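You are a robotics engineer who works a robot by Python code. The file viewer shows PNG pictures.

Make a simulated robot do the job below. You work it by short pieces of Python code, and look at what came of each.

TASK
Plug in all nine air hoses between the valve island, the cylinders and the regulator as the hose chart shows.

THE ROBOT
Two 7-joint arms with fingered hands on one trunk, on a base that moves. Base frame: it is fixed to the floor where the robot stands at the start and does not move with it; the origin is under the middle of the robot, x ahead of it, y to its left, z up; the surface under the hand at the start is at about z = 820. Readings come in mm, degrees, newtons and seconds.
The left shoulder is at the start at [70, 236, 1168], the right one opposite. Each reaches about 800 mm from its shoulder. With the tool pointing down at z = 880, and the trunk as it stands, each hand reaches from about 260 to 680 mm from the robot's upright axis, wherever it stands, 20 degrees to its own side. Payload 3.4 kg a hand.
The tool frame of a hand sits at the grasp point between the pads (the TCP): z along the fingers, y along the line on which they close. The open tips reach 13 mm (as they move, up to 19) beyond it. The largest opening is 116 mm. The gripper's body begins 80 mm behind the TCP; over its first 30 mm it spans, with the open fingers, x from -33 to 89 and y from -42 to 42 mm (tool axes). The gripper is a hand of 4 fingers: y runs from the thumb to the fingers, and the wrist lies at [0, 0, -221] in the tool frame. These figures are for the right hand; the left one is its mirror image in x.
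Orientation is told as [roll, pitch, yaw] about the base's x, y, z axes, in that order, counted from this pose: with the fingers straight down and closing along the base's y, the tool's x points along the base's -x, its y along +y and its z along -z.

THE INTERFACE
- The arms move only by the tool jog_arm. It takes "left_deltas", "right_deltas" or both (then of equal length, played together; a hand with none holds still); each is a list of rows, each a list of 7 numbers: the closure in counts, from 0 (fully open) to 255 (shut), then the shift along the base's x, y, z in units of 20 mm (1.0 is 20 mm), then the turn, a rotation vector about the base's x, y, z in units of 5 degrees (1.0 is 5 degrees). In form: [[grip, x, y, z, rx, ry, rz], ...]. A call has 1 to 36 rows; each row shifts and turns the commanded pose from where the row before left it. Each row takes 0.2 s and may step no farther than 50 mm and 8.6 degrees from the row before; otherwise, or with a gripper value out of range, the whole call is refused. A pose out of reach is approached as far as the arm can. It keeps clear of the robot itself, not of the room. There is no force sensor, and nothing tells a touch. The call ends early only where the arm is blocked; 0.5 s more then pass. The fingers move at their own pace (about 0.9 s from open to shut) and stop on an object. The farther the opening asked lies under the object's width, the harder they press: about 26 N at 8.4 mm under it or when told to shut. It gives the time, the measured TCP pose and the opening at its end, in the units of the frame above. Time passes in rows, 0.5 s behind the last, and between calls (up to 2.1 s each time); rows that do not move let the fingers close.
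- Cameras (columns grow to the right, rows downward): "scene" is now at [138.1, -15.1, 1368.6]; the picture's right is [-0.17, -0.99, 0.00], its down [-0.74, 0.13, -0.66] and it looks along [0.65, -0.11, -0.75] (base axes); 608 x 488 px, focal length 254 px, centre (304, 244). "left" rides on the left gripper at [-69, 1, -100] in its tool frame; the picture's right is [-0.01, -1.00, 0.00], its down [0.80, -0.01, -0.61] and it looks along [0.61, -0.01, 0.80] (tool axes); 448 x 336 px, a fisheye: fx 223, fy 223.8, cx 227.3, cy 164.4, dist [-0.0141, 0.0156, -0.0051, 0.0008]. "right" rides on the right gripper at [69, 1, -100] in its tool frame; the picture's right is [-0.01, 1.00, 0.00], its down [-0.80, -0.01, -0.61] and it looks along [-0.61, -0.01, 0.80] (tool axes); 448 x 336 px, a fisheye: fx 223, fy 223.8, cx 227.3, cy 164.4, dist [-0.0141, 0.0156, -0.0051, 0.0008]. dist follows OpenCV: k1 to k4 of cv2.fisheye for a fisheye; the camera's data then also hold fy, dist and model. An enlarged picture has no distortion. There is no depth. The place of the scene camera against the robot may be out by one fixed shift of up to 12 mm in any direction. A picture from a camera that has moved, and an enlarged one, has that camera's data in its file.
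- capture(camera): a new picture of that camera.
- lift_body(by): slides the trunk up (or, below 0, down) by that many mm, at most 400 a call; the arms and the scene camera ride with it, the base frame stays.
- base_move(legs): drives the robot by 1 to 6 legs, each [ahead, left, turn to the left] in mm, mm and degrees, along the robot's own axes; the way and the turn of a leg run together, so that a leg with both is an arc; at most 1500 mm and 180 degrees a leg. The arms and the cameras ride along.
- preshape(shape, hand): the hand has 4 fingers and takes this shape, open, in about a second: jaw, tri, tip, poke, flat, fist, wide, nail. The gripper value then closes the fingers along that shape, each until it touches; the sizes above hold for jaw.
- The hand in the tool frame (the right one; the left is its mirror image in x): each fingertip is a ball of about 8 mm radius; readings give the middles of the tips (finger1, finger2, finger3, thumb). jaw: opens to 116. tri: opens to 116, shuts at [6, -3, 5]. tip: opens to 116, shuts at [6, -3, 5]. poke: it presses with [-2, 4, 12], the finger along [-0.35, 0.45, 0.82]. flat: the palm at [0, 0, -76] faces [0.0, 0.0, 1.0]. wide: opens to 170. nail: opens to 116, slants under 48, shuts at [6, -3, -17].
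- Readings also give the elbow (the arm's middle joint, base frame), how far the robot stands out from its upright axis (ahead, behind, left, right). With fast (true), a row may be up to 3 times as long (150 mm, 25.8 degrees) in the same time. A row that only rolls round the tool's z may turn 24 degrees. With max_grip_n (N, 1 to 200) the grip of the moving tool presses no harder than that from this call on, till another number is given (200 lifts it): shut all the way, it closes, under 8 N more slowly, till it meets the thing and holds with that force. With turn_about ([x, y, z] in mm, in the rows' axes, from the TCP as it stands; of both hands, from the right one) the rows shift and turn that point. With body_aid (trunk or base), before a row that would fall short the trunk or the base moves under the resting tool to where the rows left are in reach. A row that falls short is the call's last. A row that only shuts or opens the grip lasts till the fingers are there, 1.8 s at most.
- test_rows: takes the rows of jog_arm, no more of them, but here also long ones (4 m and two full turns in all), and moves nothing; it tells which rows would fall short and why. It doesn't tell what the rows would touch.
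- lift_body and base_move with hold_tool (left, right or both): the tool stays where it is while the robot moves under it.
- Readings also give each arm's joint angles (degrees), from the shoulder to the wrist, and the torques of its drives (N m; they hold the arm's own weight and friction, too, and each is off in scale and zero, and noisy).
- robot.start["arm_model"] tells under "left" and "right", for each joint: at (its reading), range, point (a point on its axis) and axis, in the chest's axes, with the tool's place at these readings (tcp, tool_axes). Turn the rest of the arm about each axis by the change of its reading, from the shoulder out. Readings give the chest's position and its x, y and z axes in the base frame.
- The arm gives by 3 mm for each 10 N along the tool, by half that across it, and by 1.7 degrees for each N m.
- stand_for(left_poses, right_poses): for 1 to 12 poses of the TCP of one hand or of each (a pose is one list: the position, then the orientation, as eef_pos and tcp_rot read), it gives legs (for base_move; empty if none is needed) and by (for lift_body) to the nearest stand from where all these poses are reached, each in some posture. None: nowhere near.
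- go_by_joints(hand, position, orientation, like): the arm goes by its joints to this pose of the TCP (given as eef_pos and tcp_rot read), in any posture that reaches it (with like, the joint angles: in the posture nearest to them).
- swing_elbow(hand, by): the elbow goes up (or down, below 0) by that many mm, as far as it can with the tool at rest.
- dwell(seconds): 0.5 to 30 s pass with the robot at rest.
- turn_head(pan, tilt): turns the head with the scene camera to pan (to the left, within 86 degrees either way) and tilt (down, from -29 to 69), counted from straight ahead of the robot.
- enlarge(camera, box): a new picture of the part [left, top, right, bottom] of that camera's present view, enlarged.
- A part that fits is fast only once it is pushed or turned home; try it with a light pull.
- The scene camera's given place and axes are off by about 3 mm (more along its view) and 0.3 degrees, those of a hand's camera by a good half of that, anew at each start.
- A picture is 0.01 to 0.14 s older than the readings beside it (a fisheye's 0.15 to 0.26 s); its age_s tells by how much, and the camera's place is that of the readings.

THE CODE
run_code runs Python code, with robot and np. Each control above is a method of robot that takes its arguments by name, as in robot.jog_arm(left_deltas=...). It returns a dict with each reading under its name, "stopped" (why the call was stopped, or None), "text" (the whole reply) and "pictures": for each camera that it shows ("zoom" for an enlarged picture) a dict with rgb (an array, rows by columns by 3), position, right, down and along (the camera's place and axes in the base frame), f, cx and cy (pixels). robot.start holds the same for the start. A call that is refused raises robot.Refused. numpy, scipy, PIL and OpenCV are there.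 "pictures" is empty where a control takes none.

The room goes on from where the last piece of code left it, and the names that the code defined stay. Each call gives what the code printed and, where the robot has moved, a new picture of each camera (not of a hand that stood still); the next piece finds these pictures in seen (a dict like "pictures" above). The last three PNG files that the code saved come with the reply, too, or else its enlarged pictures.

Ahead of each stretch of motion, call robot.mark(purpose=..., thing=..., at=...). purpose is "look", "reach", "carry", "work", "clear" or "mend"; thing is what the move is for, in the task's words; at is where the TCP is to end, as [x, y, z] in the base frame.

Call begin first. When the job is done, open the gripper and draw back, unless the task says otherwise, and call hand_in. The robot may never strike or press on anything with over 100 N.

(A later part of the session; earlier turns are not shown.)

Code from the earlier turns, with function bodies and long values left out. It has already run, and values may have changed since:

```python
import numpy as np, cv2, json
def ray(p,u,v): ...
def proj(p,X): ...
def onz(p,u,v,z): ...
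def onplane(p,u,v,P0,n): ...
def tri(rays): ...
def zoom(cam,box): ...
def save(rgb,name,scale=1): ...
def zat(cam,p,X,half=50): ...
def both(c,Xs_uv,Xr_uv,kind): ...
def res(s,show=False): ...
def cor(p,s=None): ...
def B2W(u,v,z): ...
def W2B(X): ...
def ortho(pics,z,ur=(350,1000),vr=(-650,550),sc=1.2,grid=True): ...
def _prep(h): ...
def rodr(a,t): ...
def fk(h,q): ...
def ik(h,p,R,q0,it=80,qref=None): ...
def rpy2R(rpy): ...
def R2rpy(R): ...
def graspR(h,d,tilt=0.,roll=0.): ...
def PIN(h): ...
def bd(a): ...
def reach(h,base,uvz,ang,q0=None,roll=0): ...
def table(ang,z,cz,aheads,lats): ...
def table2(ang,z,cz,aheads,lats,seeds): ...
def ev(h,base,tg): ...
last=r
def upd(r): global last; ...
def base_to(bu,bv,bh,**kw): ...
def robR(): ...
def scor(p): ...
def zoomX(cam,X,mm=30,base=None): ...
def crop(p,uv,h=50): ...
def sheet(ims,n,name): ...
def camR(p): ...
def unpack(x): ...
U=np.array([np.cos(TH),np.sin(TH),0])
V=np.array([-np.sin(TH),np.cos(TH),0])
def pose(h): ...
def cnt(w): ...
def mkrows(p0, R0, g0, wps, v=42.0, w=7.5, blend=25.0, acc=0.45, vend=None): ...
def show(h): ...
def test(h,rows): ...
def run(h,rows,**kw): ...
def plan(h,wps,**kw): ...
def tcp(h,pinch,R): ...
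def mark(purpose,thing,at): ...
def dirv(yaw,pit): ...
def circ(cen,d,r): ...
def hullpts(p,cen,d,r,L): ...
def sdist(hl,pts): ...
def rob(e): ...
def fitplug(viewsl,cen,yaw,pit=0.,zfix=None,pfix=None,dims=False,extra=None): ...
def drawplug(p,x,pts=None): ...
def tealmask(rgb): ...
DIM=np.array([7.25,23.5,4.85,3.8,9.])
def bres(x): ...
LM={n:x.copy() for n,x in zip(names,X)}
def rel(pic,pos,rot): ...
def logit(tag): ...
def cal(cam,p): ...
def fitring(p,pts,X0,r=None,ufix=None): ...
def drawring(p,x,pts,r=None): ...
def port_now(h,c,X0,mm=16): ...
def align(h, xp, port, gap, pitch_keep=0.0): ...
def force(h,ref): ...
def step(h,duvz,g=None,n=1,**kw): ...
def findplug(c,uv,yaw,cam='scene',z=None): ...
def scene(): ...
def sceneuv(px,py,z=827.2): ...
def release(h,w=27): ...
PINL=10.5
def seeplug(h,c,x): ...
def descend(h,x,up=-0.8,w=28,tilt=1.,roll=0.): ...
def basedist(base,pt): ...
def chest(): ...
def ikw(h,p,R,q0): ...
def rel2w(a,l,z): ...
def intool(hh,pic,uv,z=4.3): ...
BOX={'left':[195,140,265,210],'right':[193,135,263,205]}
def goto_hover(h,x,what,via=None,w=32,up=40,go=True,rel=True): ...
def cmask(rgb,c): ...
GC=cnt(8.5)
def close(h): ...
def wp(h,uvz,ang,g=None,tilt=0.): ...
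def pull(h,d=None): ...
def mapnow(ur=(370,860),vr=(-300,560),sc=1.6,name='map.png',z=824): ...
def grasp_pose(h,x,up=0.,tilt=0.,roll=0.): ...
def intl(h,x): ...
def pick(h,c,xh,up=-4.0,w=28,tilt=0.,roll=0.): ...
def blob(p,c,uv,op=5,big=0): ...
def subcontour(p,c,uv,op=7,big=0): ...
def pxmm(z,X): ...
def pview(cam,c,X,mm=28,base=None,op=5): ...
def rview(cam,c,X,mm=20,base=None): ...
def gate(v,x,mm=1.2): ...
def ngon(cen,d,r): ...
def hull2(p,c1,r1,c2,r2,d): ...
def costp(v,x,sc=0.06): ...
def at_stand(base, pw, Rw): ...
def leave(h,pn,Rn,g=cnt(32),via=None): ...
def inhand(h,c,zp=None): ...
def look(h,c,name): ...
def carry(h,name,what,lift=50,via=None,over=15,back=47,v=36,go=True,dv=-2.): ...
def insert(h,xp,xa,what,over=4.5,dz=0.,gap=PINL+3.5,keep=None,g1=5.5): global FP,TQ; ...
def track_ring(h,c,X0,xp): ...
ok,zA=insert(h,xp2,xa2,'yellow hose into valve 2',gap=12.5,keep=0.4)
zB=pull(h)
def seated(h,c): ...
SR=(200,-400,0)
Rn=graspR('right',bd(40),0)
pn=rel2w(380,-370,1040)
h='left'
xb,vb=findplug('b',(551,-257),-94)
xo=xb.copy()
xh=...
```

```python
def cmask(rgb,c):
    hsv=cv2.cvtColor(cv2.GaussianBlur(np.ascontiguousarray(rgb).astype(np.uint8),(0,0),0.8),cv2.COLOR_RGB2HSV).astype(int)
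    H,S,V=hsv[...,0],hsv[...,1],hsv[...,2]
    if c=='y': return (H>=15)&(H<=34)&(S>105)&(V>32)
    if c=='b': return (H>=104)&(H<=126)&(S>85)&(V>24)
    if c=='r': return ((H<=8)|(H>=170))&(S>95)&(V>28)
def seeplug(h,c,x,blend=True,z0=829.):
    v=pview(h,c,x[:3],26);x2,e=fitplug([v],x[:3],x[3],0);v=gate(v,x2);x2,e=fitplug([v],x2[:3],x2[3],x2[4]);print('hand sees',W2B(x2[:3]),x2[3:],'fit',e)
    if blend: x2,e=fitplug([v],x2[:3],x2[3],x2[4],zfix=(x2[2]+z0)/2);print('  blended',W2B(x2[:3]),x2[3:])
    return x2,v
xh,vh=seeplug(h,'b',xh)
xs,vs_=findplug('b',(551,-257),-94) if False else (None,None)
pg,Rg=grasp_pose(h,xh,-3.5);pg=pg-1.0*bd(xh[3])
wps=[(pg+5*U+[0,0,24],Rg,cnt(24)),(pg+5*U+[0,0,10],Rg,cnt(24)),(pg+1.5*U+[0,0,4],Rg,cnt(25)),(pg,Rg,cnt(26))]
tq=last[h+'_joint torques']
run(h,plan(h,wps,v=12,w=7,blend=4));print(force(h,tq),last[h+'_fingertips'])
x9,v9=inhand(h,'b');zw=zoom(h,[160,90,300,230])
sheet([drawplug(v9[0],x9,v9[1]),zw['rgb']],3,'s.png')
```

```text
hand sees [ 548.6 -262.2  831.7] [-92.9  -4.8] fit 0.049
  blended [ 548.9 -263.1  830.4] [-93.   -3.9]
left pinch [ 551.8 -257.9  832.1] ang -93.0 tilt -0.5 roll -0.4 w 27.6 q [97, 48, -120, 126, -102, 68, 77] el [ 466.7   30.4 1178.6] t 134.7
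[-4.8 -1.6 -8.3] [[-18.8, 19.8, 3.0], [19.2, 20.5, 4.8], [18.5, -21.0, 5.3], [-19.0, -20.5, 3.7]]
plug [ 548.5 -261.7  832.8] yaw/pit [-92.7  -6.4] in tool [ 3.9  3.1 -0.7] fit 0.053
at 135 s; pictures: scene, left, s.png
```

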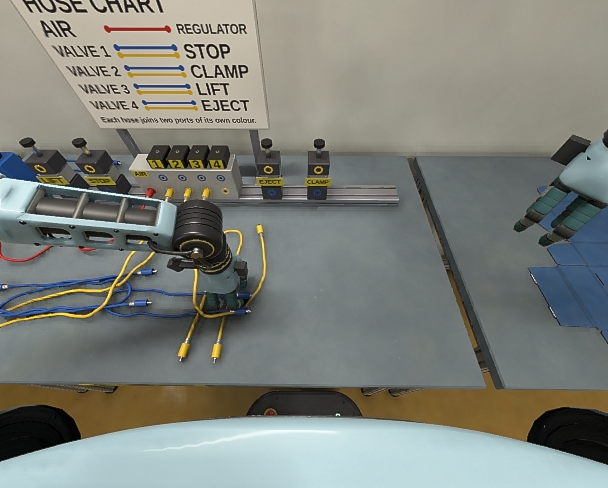

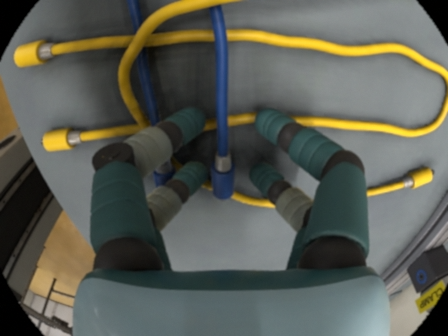

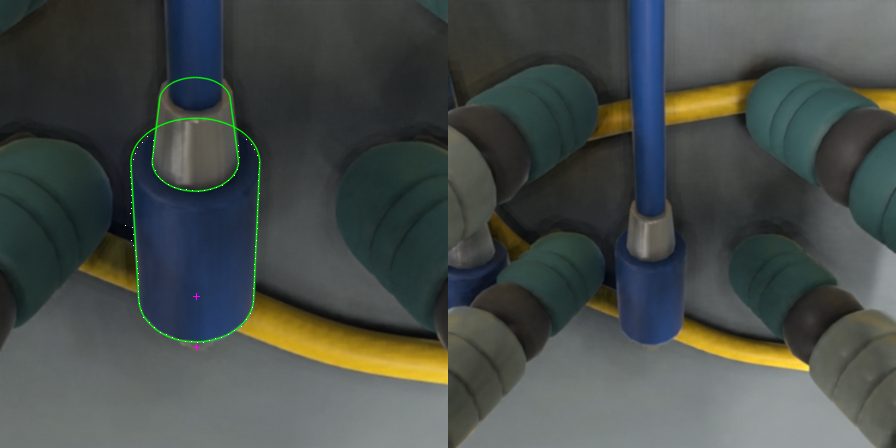

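```python
close(h);x10,v10=inhand(h,'b')
if carry(h,'V2b','blue hose, first plug to valve 2',lift=60,via=[wp(h,(640,-170,935),-45)],over=10,v=32):
    xp,xa=look(h,'b','V2b')
```

```text
left pinch [ 554.2 -257.6  830.6] ang -93.4 tilt -0.3 roll -0.6 w 21.1 q [97, 48, -120, 126, -102, 67, 76] el [ 468.2   32.6 1180.8] t 140.0
plug [ 555.3 -260.6  833. ] yaw/pit [-94.3  -9.4] in tool [ 3.  -1.3 -2.4] fit 0.037
left pinch [770.5 -89.  922.6] ang 0.2 tilt 1.3 roll 0.6 w 15.2 q [101, 49, -111, 79, -80, 78, 119] el [ 466.1   31.7 1201.1] t 145.9
plug [775.6 -87.  921.5] yaw/pit [-2.4 -9.4] in tool [ 5.  -2.   1.2] fit 0.058
  blended [776.4 -87.  920.6] [-2.4 -9. ] [ 5.9 -2.   2.1]
port [821.6 -88.2 925.4] fit 0.035
   off map [ 0.1 -1.   3. ]
at 146 s; pictures: scene, left, s.png
```

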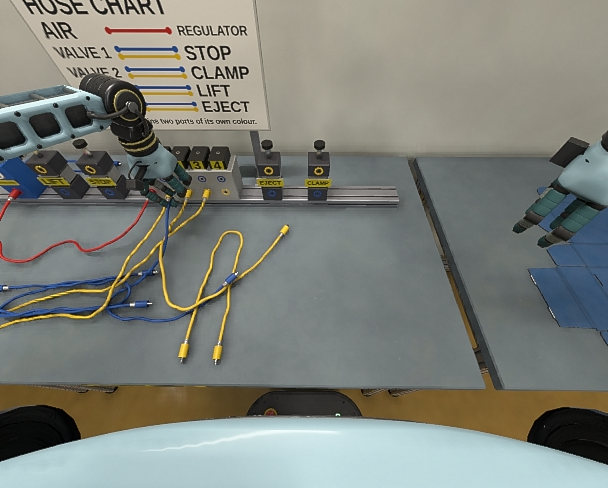

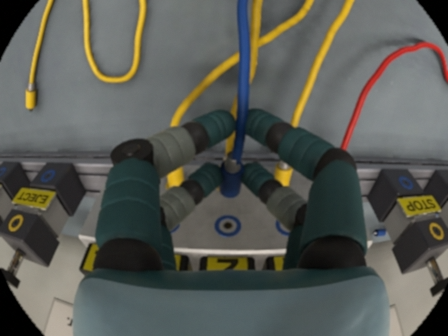

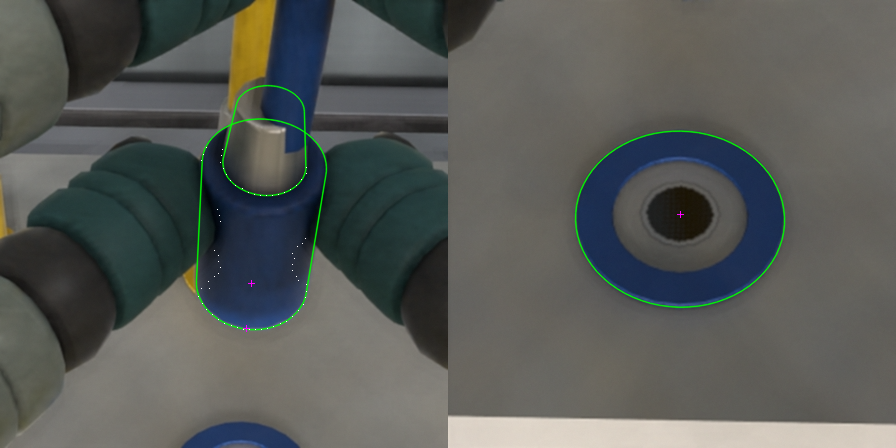

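```python
def keep_of(h,xp):
    p,R=pose(h);tl=np.degrees(np.arcsin((R[:,0]*(1 if h=='left' else -1))[2]))
    return float(np.clip(xp[4]-tl+1.0,0,None))
def moved(h,x,p0,R0):
    p,R=pose(h);Rd=R@R0.T;c=p+Rd@(x[:3]-p0);d=Rd@dirv(x[3],x[4])
    return np.r_[c,np.degrees(np.arctan2(d@V,d@U)),np.degrees(np.arcsin(d[2]))]
def mouth(h,c,xp,xa,what,gap=15.):
    p0,R0=pose(h);keep=keep_of(h,xp);p1,R1=align(h,xp,xa,gap+5,keep);p2,_=align(h,xp,xa,gap,keep)
    mark('work',what,p2+gap*U);run(h,plan(h,[(p1,R1,GC),(p2,R1,GC)],v=12,w=5,blend=3,acc=0.6))
    xq=moved(h,xp,p0,R0);X,va=track_ring(h,c,xa,xq);fr=xq[:3]+dirv(xq[3],xq[4])*DIM[1]/2
    print('front minus ring',W2B(fr-X),xq[3:])
    return xq,X,drawring(dict(va[0],rgb=drawplug(va[0],xq)),X,va[1])
xq,X,im=mouth(h,'b',xp,xa,'blue hose into valve 2')
x2,v2=inhand(h,'b',2.8)
sheet([im,drawplug(v2[0],x2,v2[1])],2,'s.png')
```

```text
left pinch [787.8 -90.8 926.6] ang 2.6 tilt 10.0 roll 0.9 w 15.2 q [102, 52, -111, 85, -87, 70, 125] el [ 456.1   39.5 1201. ] t 147.1
ring [819.2 -89.  925.5] fit 0.025 163
front minus ring [-13.6   0.4  -0.1] [ 0.  -0.2]
plug [792.8 -88.6 926.6] yaw/pit [-0.2  0.5] in tool [ 5.  -2.   0.9] fit 0.045
  blended [794.4 -88.5 925.5] [-0.3  1.5] [ 6.3 -2.   2.2]
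at 147 s; pictures: scene, left, s.png
```

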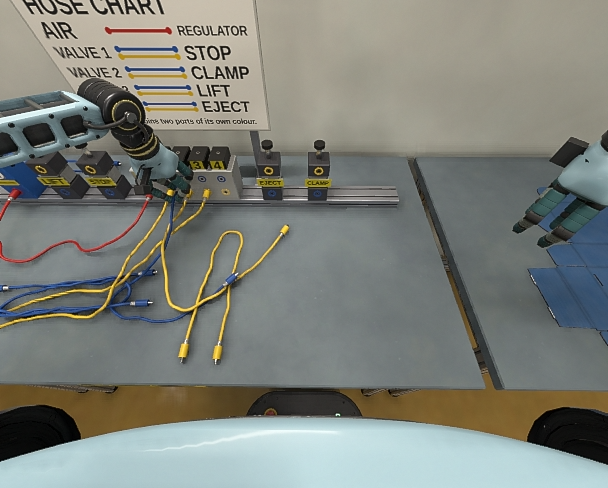

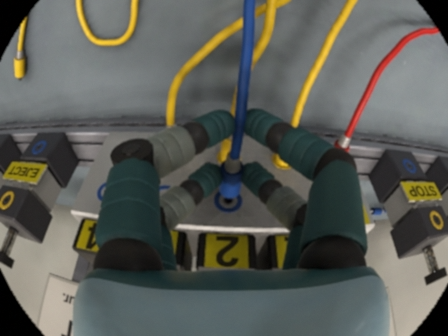

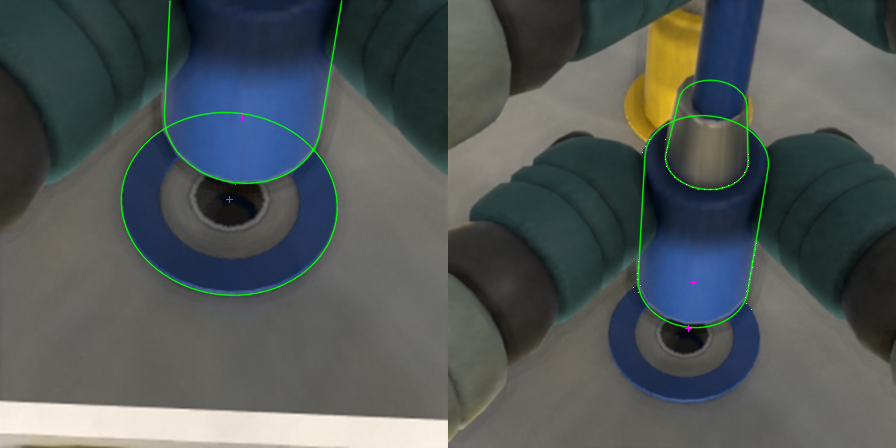

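```python
def push(h,xq,X,over=4.5,g1=5.5,dz=0.4):
    global TQ,FP
    d=dirv(xq[3],xq[4]);e=W2B(X-(xq[:3]+d*DIM[1]/2));e[2]+=dz-0.6*PINL*d[2];e[1]-=0.6*PINL*(d@V)
    TQ=last[h+'_joint torques'];f=e[0]-g1;f1=max(min(f-6.5,3),0.5)
    run(h,[[GC,*map(float,B2W(f1,e[1],e[2])/20),0,0,0],[GC,*map(float,B2W((f-f1)/2,0,0)/20),0,0,0],[GC,*map(float,B2W((f-f1)/2,0,0)/20),0,0,0]])
    FP=force(h,TQ);print('corr',e,'entry force',FP)
    if FP[0]>7: print('BLOCKED');return False,zoom(h,[BOX[h][0],BOX[h][1]+8,BOX[h][2],BOX[h][3]+8])
    step(h,(g1+over,0,0),n=3);FP=force(h,TQ);print('force',FP);return True,zoom(h,BOX[h])
ok,zA=push(h,xq,X)
sheet([zA['rgb']],1,'s.png')
```

```text
left pinch [793.5 -91.2 927.9] ang 2.5 tilt 10.0 roll 0.9 w 15.2 q [102, 50, -111, 83, -86, 70, 124] el [ 460.7   37.1 1203.5] t 148.1
corr [13.6 -0.4  0.5] entry force [ 4.9 -0.3 -2.4]
left pinch [801.1 -91.8 927.4] ang 2.6 tilt 9.8 roll 0.8 w 15.2 q [101, 48, -110, 80, -85, 70, 123] el [ 468.4   30.7 1199.9] t 149.3
force [12.8  0.8 -1.2]
at 149 s; pictures: scene, left, s.png
```

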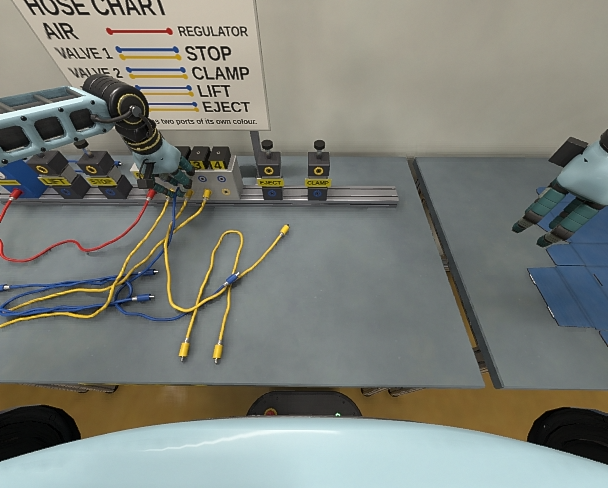

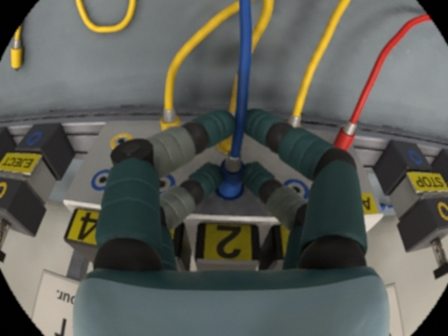

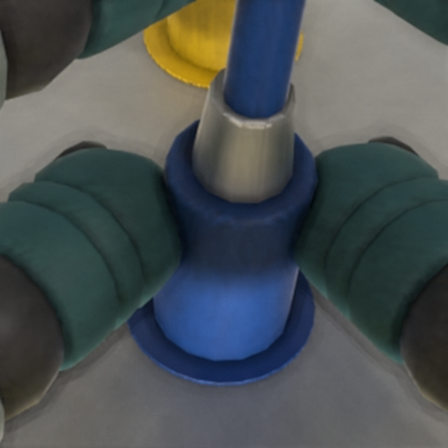

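```python
zB=pull(h)
_=mapnow(ur=(400,820),vr=(-400,100),sc=2.4)
sheet([zA['rgb'],zB['rgb']],2,'s.png')
```

```text
left pinch [800.3 -92.4 928.2] ang 2.5 tilt 10.3 roll 0.8 w 15.1 q [103, 49, -113, 82, -85, 69, 124] el [ 462.2   33.9 1204. ] t 150.3
pulled 7.6 force [-7.4 -0.4  1.3]
at 150 s; pictures: scene, map.png, s.png
```

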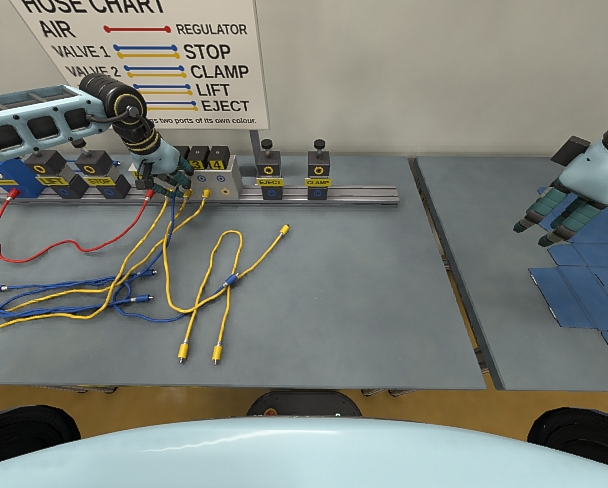

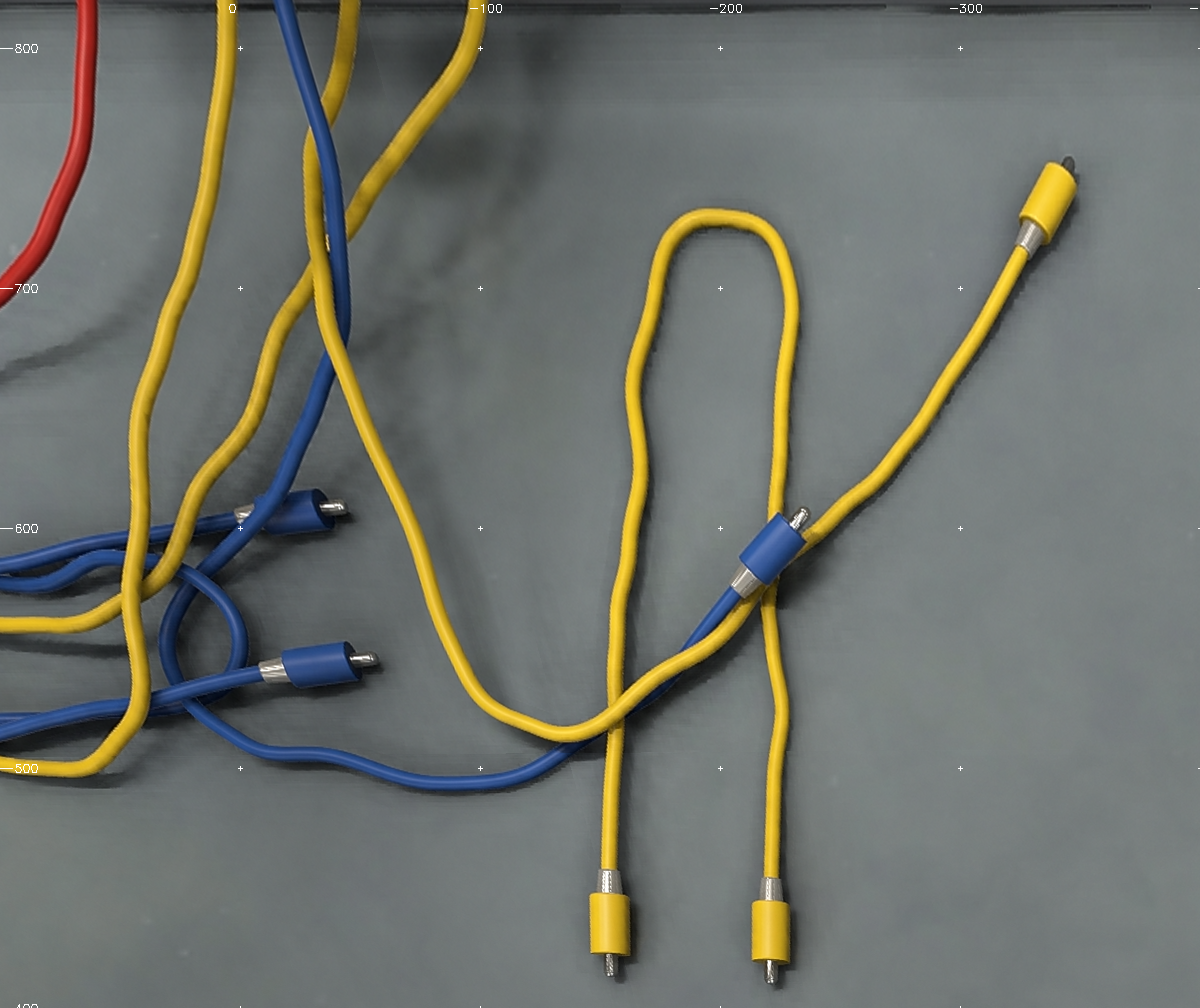

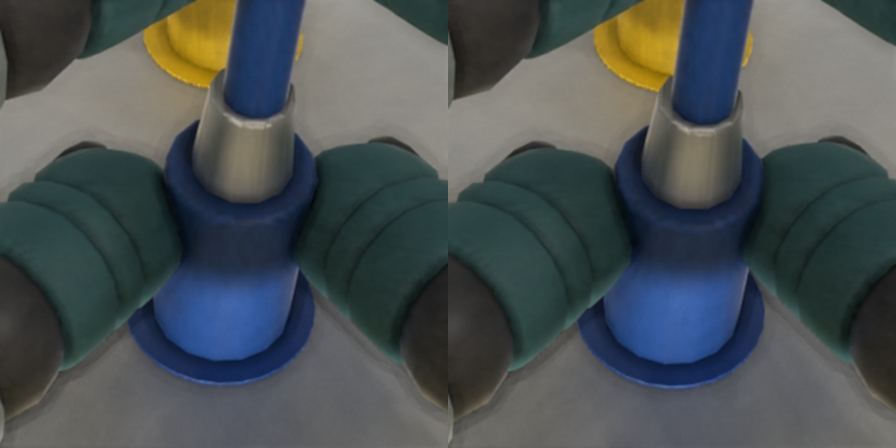

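```python
za=zoomX('scene',B2W(555,10,826),60);zb_=zoomX('scene',B2W(585,-222,835),50);zr_=zoomX('right',B2W(585,-222,835),60)
zl_=zoomX('left',B2W(555,10,826),60)
xb,vb=pview('scene','b',B2W(588,-226,836)),None
xb,e=fitplug([xb],B2W(588,-226,836),-40,5);print(W2B(xb[:3]),xb[3:],e)
sheet([za['rgb'],drawplug(cal('scene',zb_),xb),drawplug(cal('right',zr_),xb)],3,'s.png')
```

```text
[ 581.1 -228.3  844. ] [-46.6   9.2] 0.041
at 150 s; pictures: s.png
```

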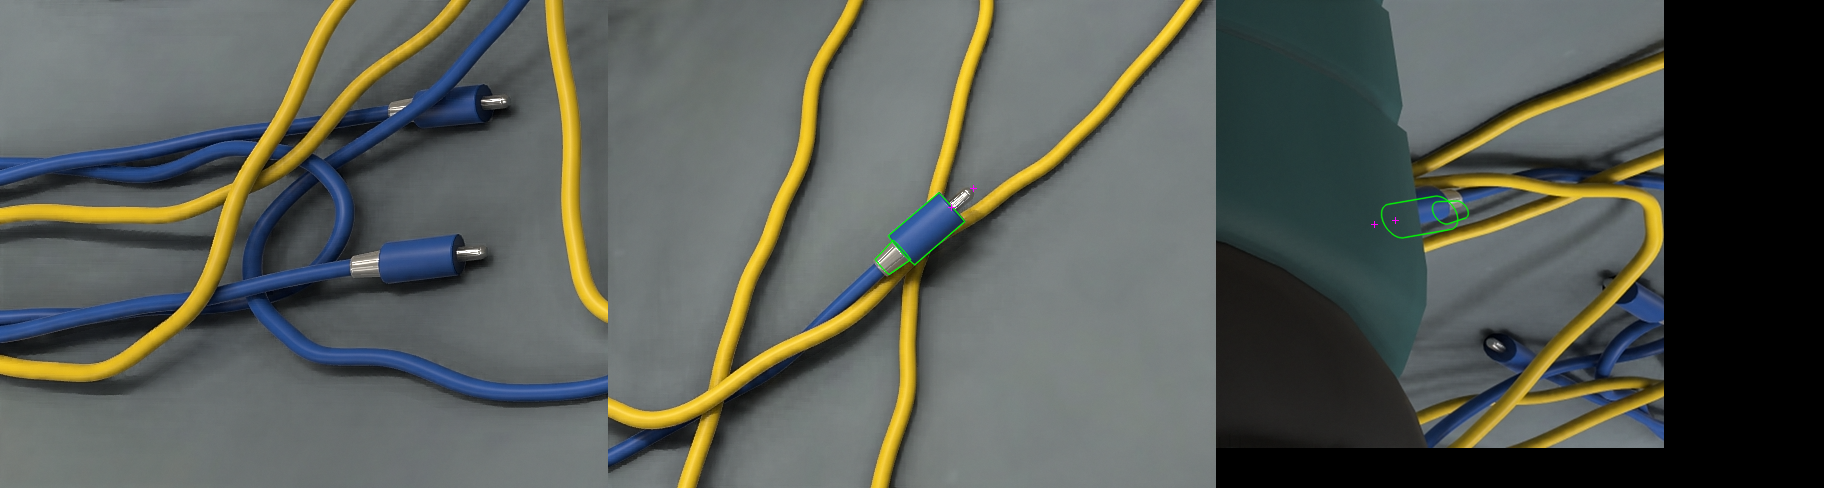

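```python
def pull(h,d=None):
    d=float(np.clip(FP[0]/2.6+1.3,4,9)) if d is None else d
    step(h,(-d,0,0),n=2);print('pulled',round(d,1),'force',force(h,TQ));return zoom(h,BOX[h])
xb2=xb.copy();xb2[2]=840
if goto_hover(h,xb2,'blue hose for CLAMP, second plug',w=28,up=36):
    xh,vh=seeplug(h,'b',xb2,blend=False)
    zw=cal(h,zoomX(h,xh[:3]-15*bd(xh[3]),50))
    sheet([drawplug(vh[0],xh,vh[1]),zw['rgb']],3,'s.png')
```

```text
left pinch [797.1 -90.4 929.2] ang 2.4 tilt 10.0 roll 1.0 w 26.7 q [103, 50, -113, 82, -85, 69, 124] el [ 463.6   35.3 1205.6] t 151.5
left pinch [ 577.3 -225.4  877.8] ang -46.6 tilt -0.2 roll 0.2 w 27.9 q [105, 55, -119, 128, -94, 72, 115] el [ 443.6   50.9 1199.6] t 154.5
hand sees [ 583.5 -230.5  842.3] [-47.2  11.2] fit 0.053
at 155 s; pictures: scene, left, s.png
```

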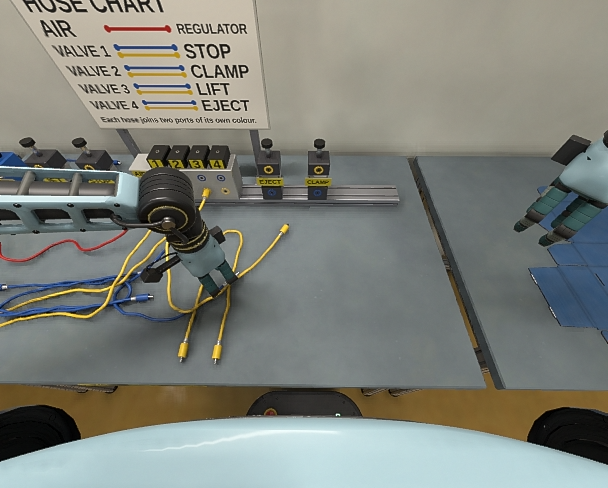

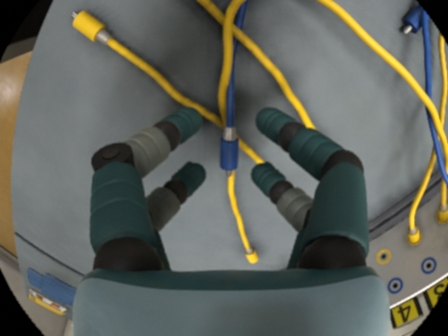

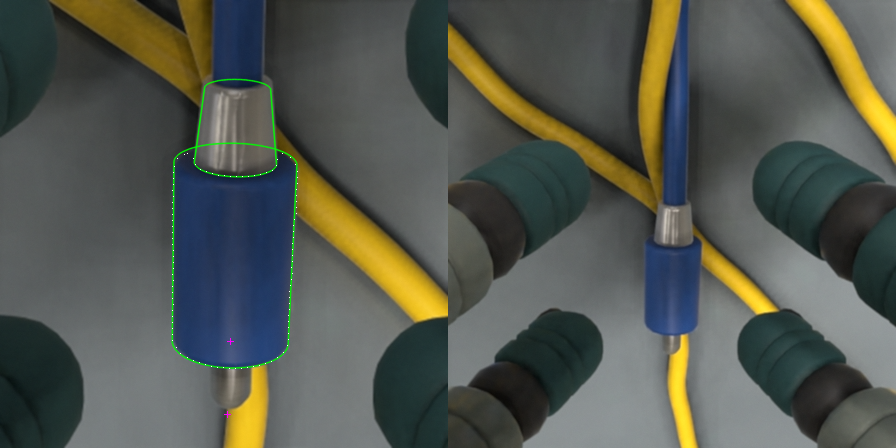

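```python
ok=pick(h,'b',xh,up=-4.0,tilt=10.)
x10,v10=inhand(h,'b');zw=zoom(h,[160,70,300,210]);print(last[h+'_fingertips'])
sheet([drawplug(v10[0],x10,v10[1]),zw['rgb']],3,'s.png')
```

```text
left pinch [ 578.8 -226.7  839.8] ang -47.1 tilt 10.1 roll -0.1 w 27.8 q [98, 62, -122, 131, -109, 60, 116] el [ 421.2   70.7 1173.9] t 155.8
contact [-2.  -0.3  0.4]
plug [ 583.  -230.8  839.8] yaw/pit [-47.   12.3] in tool [ 5.8 -0.3  1. ] fit 0.054
left pinch [ 578.7 -227.   839.3] ang -47.1 tilt 10.1 roll -0.1 w 11.6 q [98, 62, -122, 131, -109, 60, 116] el [ 420.9   75.3 1178.4] t 157.4
plug [ 583.  -230.9  840.7] yaw/pit [-49.8   9.7] in tool [ 5.9 -0.5 -0.3] fit 0.036
[[-18.9, 12.2, 3.7], [19.8, 10.8, 4.0], [19.3, -13.5, 4.4], [-18.7, -11.9, 3.8]]
at 157 s; pictures: scene, left, s.png
```

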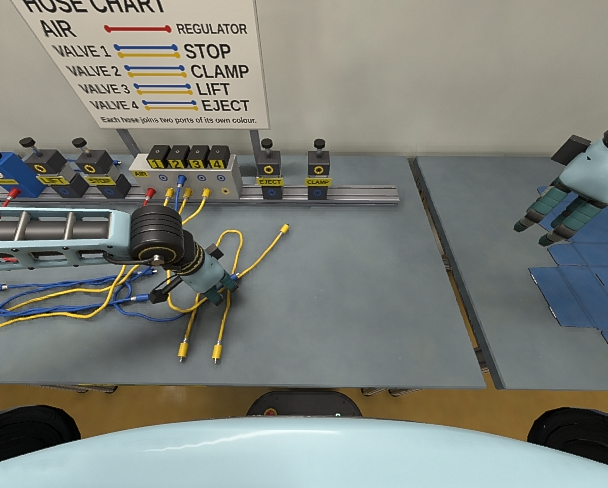

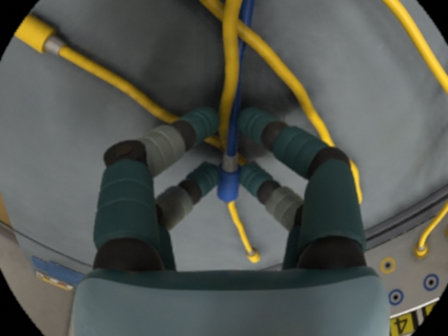

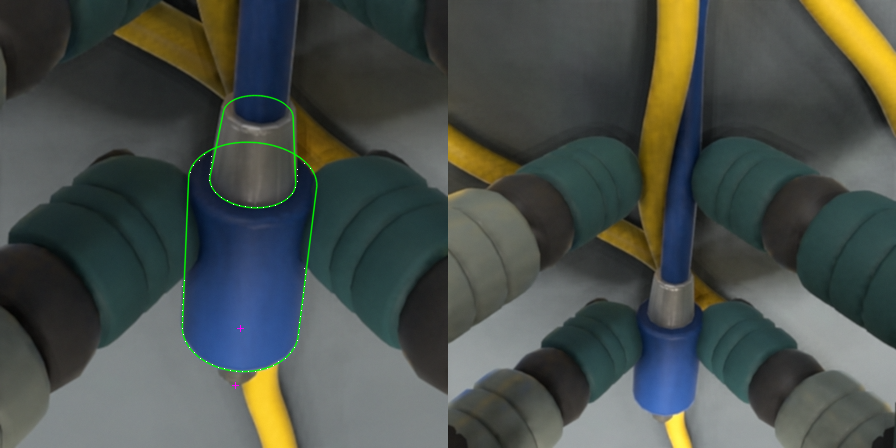

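```python
p,R=pose(h);mark('carry','blue hose, second plug to CLAMP',tcp(h,LM['CLAMPb']-16*U,graspR(h,U,1)))
wps=[(p+[0,0,55]-5*U,R,GC),wp(h,(610,-340,925),-35,tilt=5)]
rows=plan(h,wps,v=26);print(test(h,rows)[:100]);tq=last[h+'_joint torques'];run(h,rows)
x10,v10=inhand(h,'b')
_=mapnow(ur=(400,820),vr=(-500,300),sc=1.6)
```

```text
every row is in reach
left fingertips at the last pose, as now bent (base frame): [[468.0, -467.0, 9
left pinch [ 610.7 -341.8  926. ] ang -35.2 tilt 5.1 roll -0.1 w 8.8 q [105, 33, -108, 118, -88, 72, 138] el [ 506.7  -32.9 1225.6] t 159.9
plug [ 606.1 -337.2  928.1] yaw/pit [-26.1 -18.4] in tool [-6.3 -1.2 -2.7] fit 0.154
at 160 s; pictures: scene, left, map.png
```

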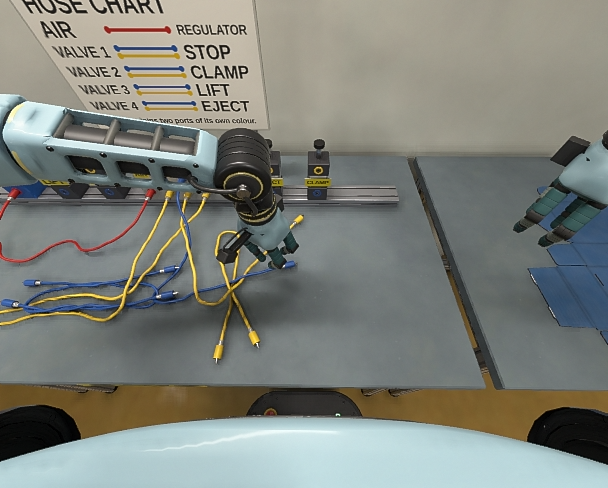

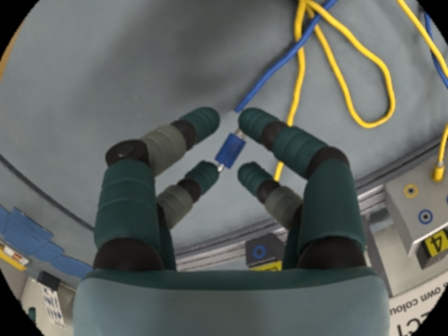

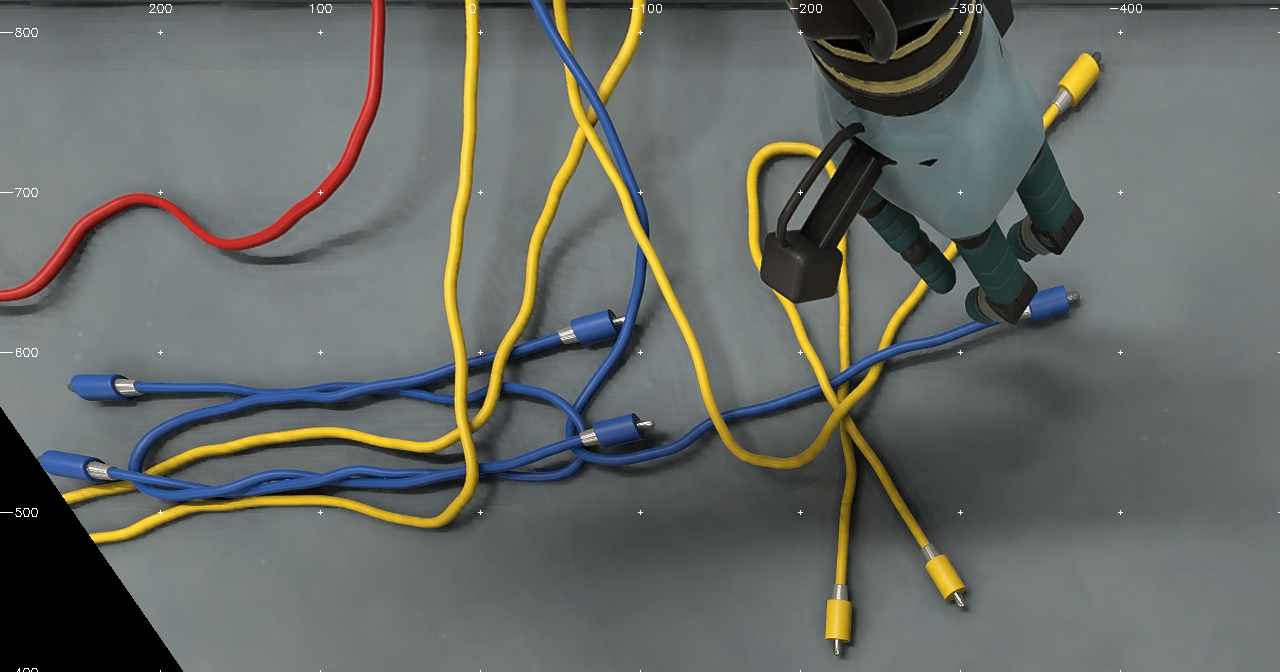

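```python
xb,vb=findplug('b',(631,-356),-72,cam='left')
p,R=pose(h);pg,Rg=grasp_pose(h,xb,40)
mark('mend','blue hose for CLAMP, slipped plug',pg-[0,0,40]);run(h,plan(h,[(pg,Rg,cnt(30))]))
xh,vh=seeplug(h,'b',xb)
sheet([drawplug(vh[0],xh,vh[1])],3,'s.png')
```

```text
found [ 652.5 -364.5  827.2] yaw -61.5 fit 0.215
left pinch [ 651.9 -359.4  870.7] ang -61.2 tilt -0.3 roll 0.1 w 28.0 q [96, 23, -110, 98, -86, 72, 102] el [ 530.1  -72.8 1190.1] t 161.8
hand sees [ 622.1 -302.8  950.6] [-62.2 -28.4] fit 0.078
  blended [ 625.  -327.4  889.8] [-287.5 -126.5]
at 162 s; pictures: scene, left, s.png
```

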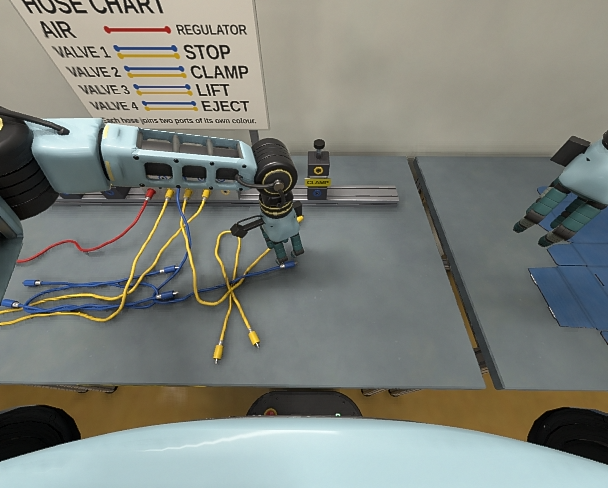

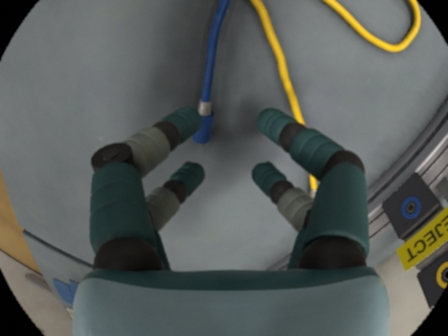

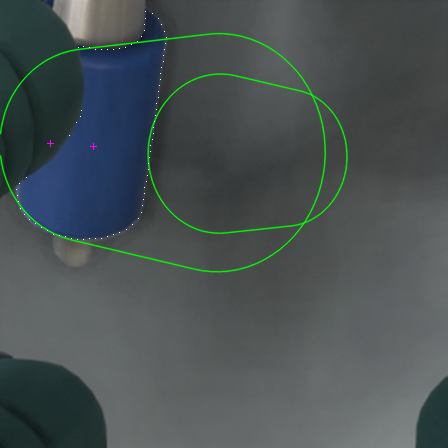

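```python
def handuv(h,px,py,z=829): return onz(cal(h,robot.capture(camera=h)['pictures'][h]),px,py,z)
X0=handuv(h,203,128);print(W2B(X0))
xh,vh=seeplug(h,'b',np.r_[X0,-70,0])
xs,vs_=findplug('b',W2B(X0),-72)
sheet([drawplug(vh[0],xh,vh[1]),drawplug(vs_[0],xs,vs_[1])],3,'s.png')
```

```text
[ 629.8 -359.3  829. ]
hand sees [ 628.2 -356.   832.2] [-69.9  -7.8] fit 0.031
  blended [ 628.5 -356.9  830.6] [-69.9  -6.6]
found [ 628.7 -354.9  827.2] yaw -74.1 fit 0.065
at 162 s; pictures: s.png
```

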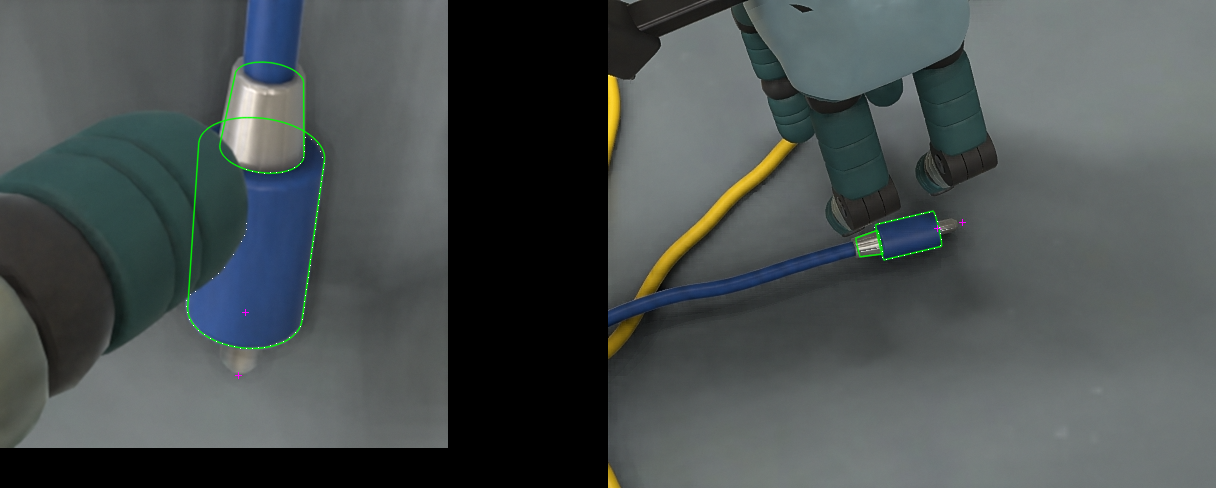

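```python
GC=cnt(6.5)
def close(h): run(h,[[GC,0,0,0,0,0,0],[GC,0,0,0,0,0,0]],max_grip_n=20)
xh[3]=-71;xh[2]=829.5
if pick(h,'b',xh):
    x10,v10=inhand(h,'b')
    p,R=pose(h);wps=[(p+[0,0,14]+12*bd(-72),R,GC),wp(h,(685,-545,850),-72)]
    rows=plan(h,wps,v=20);t=test(h,rows);print(t[:300])
    if t.startswith('every'):
        mark('carry','blue hose, second plug to CLAMP',tcp(h,LM['CLAMPb']-16*U,graspR(h,U,1)));run(h,rows);x11,v11=inhand(h,'b')
        _=mapnow(ur=(400,820),vr=(-600,200),sc=1.6)
        sheet([drawplug(v10[0],x10,v10[1]),drawplug(v11[0],x11,v11[1])],3,'s.png')
```

```text
left pinch [ 626.6 -354.8  828. ] ang -71.1 tilt -0.1 roll -0.2 w 27.6 q [93, 24, -113, 102, -92, 68, 96] el [ 529.8  -70.1 1173.1] t 163.5
contact [-1.2 -0.8 -6.6]
plug [ 627.7 -356.6  830. ] yaw/pit [-69.7  -7.7] in tool [ 2.1 -0.5 -2. ] fit 0.049
left pinch [ 626.1 -354.8  827.4] ang -71.1 tilt 0.1 roll -0.3 w 16.3 q [93, 24, -114, 102, -93, 67, 96] el [ 529.8  -70.1 1173.1] t 164.5
plug [ 628.4 -355.4  831.6] yaw/pit [-69.9  -8.7] in tool [ 1.3 -2.  -4.2] fit 0.028
every row is in reach
left fingertips at the last pose, as now bent (base frame): [[510.0, -667.0, 853.0], [510.0, -705.0, 852.0], [534.0, -704.0, 851.0], [528.0, -667.0, 852.0]]
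left pinch [ 687.  -544.   849.1] ang -72.2 tilt -0.1 roll 0.2 w 16.3 q [84, -20, -105, 42, -84, 77, 80] el [ 513.3 -272.6 1141.6] t 169.3
plug [ 690.  -546.7  851. ] yaw/pit [-72.   -7.7] in tool [ 3.5 -2.  -1.9] fit 0.049
at 169 s; pictures: scene, left, map.png, s.png
```

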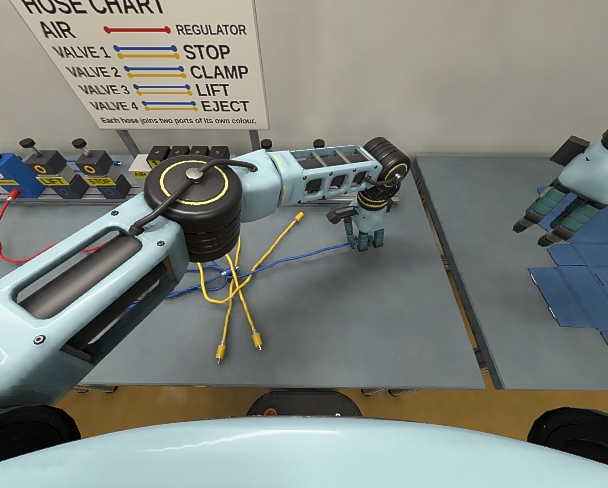

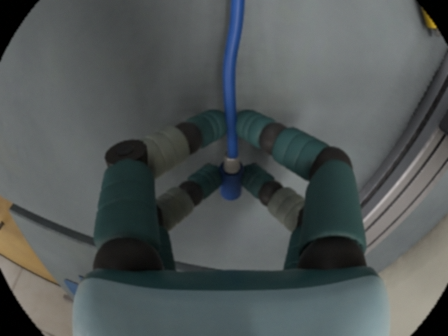

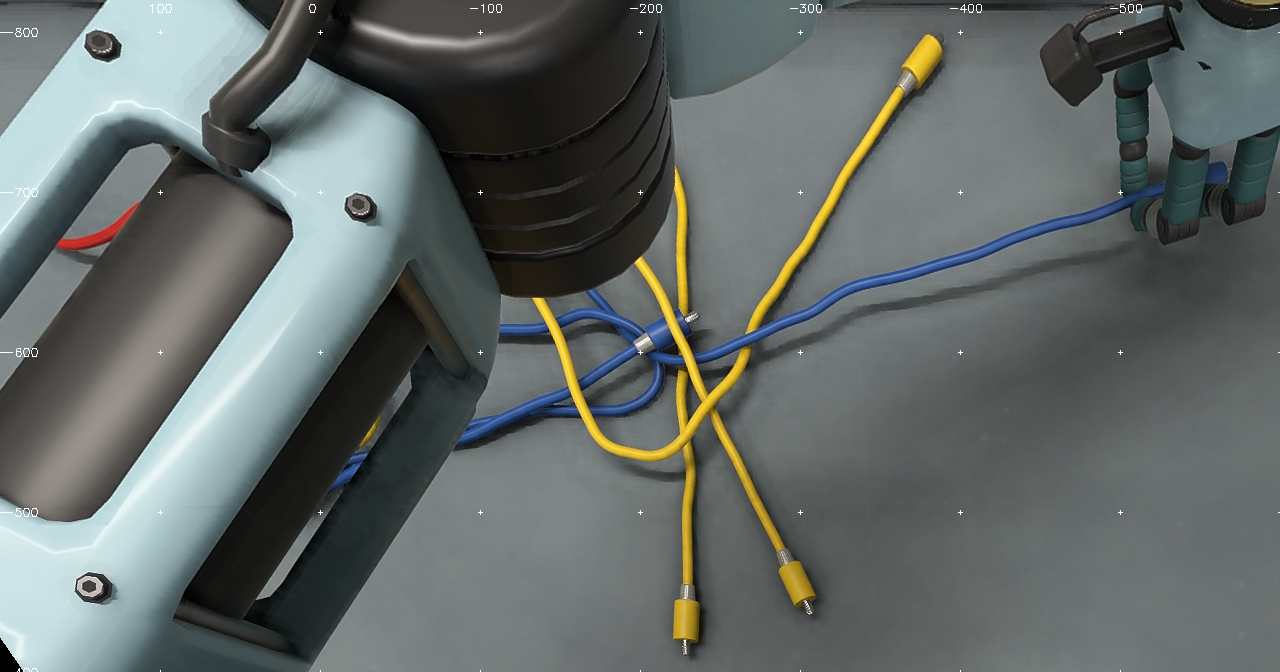

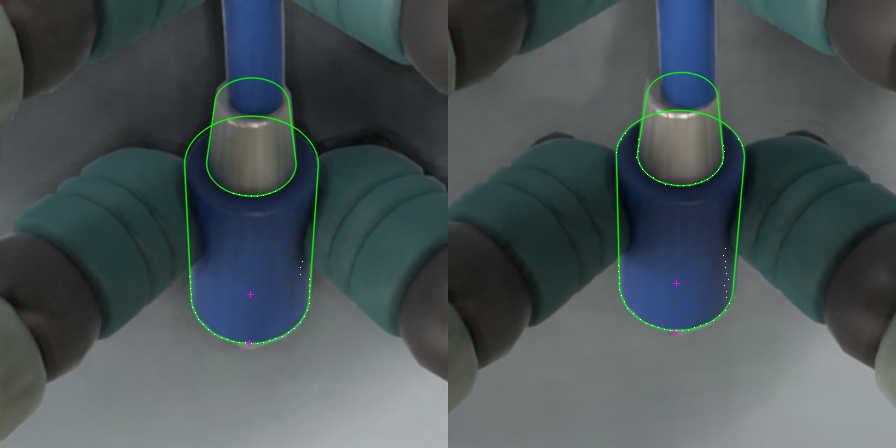

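```python
def to_port(h,name,via,tilt=1.,back=47,v=30,dv=-2.,dz=4.):
    Ri=graspR(h,U,tilt);pre=LM[name]-back*U+dv*V+[0,0,dz]
    wps=via+[(tcp(h,pre-35*U+[0,0,8],Ri),Ri,GC),(tcp(h,pre,Ri),Ri,GC)]
    rows=plan(h,wps,v=v);t=test(h,rows)
    if not t.startswith('every row'): print(len(rows),t[:600]);return False
    run(h,rows);return True
def look(h,c,name,zp=2.8):
    xp,vp=inhand(h,c,zp);xa,va=port_now(h,c,LM[name]+[0,0,3]);print('   off map',W2B(xa-LM[name]))
    sheet([drawplug(vp[0],xp,vp[1]),drawring(va[0],xa,va[1])],2,'s.png');return xp,xa
if to_port(h,'CLAMPb',[wp(h,(700,-480,880),-45,tilt=4)],tilt=7,dz=1): xp,xa=look(h,'b','CLAMPb',0.5)
```

```text
left pinch [ 773.5 -429.5  874. ] ang -0.2 tilt 7.1 roll -0.2 w 16.3 q [92, -2, -109, 57, -85, 72, 149] el [ 541.9 -195.5 1168.5] t 172.4
plug [ 776.9 -427.4  876.3] yaw/pit [ 1.  -0.2] in tool [ 3.6 -2.1 -1.8] fit 0.043
  blended [ 778.5 -427.4  875. ] [1.2 0.7] [ 5.  -2.1 -0.4]
port [ 818.3 -424.9  877.7] fit 0.037
   off map [-3.3  3.1  4.5]
at 172 s; pictures: scene, left, s.png
```

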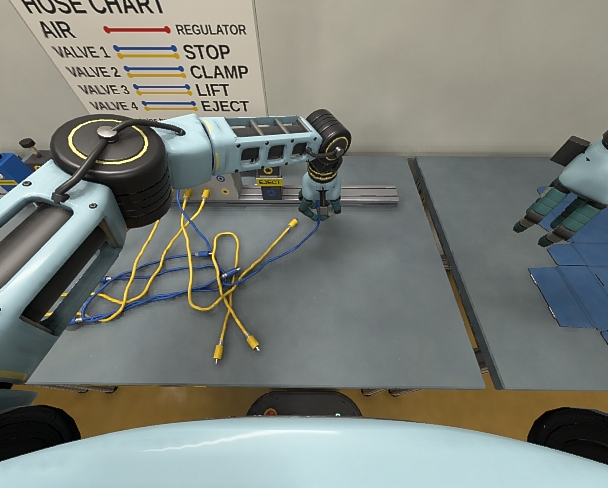

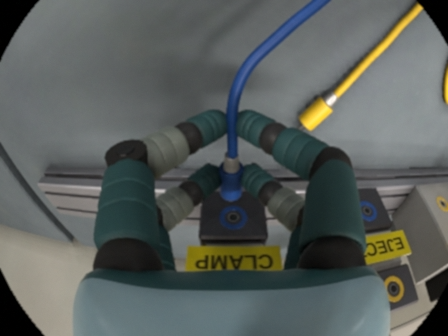

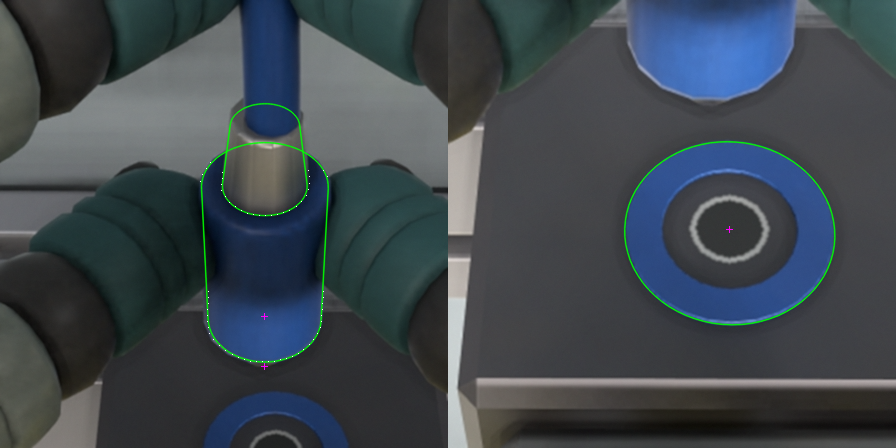

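```python
def plug_in(h,c,xp,xa,what,dz=0.4):
    xq,X,im=mouth(h,c,xp,xa,what)
    e=W2B(X-(xq[:3]+dirv(xq[3],xq[4])*DIM[1]/2))
    if not(11<e[0]<19 and abs(e[1])<3 and abs(e[2])<3): print('OFF');sheet([im],1,'s.png');return False
    ok,zA=push(h,xq,X,dz=dz);sheet([im,zA['rgb']],2,'s.png');return ok
ok=plug_in(h,'b',xp,xa,'blue hose into CLAMP')
```

```text
left pinch [ 787.4 -428.8  876.2] ang -1.4 tilt 6.5 roll -0.1 w 16.3 q [90, -5, -108, 50, -84, 73, 143] el [ 537.6 -204.7 1163.3] t 173.6
ring [ 817.8 -426.8  877.7] fit 0.027 165
front minus ring [-13.7   0.1  -0.6] [-0.   0.1]
left pinch [ 792.7 -428.2  878.1] ang -1.4 tilt 6.4 roll -0.1 w 16.2 q [90, -6, -107, 46, -83, 73, 141] el [ 535.9 -213.1 1161. ] t 174.7
corr [13.7 -0.1  1. ] entry force [ 4.1 -1.6 -0.3]
left pinch [ 802.  -428.8  877.4] ang -1.3 tilt 6.4 roll -0.3 w 16.2 q [89, -9, -107, 40, -83, 74, 137] el [ 535.6 -225.3 1157.7] t 175.7
force [13.4 -3.4  1.1]
at 176 s; pictures: scene, left, s.png
```

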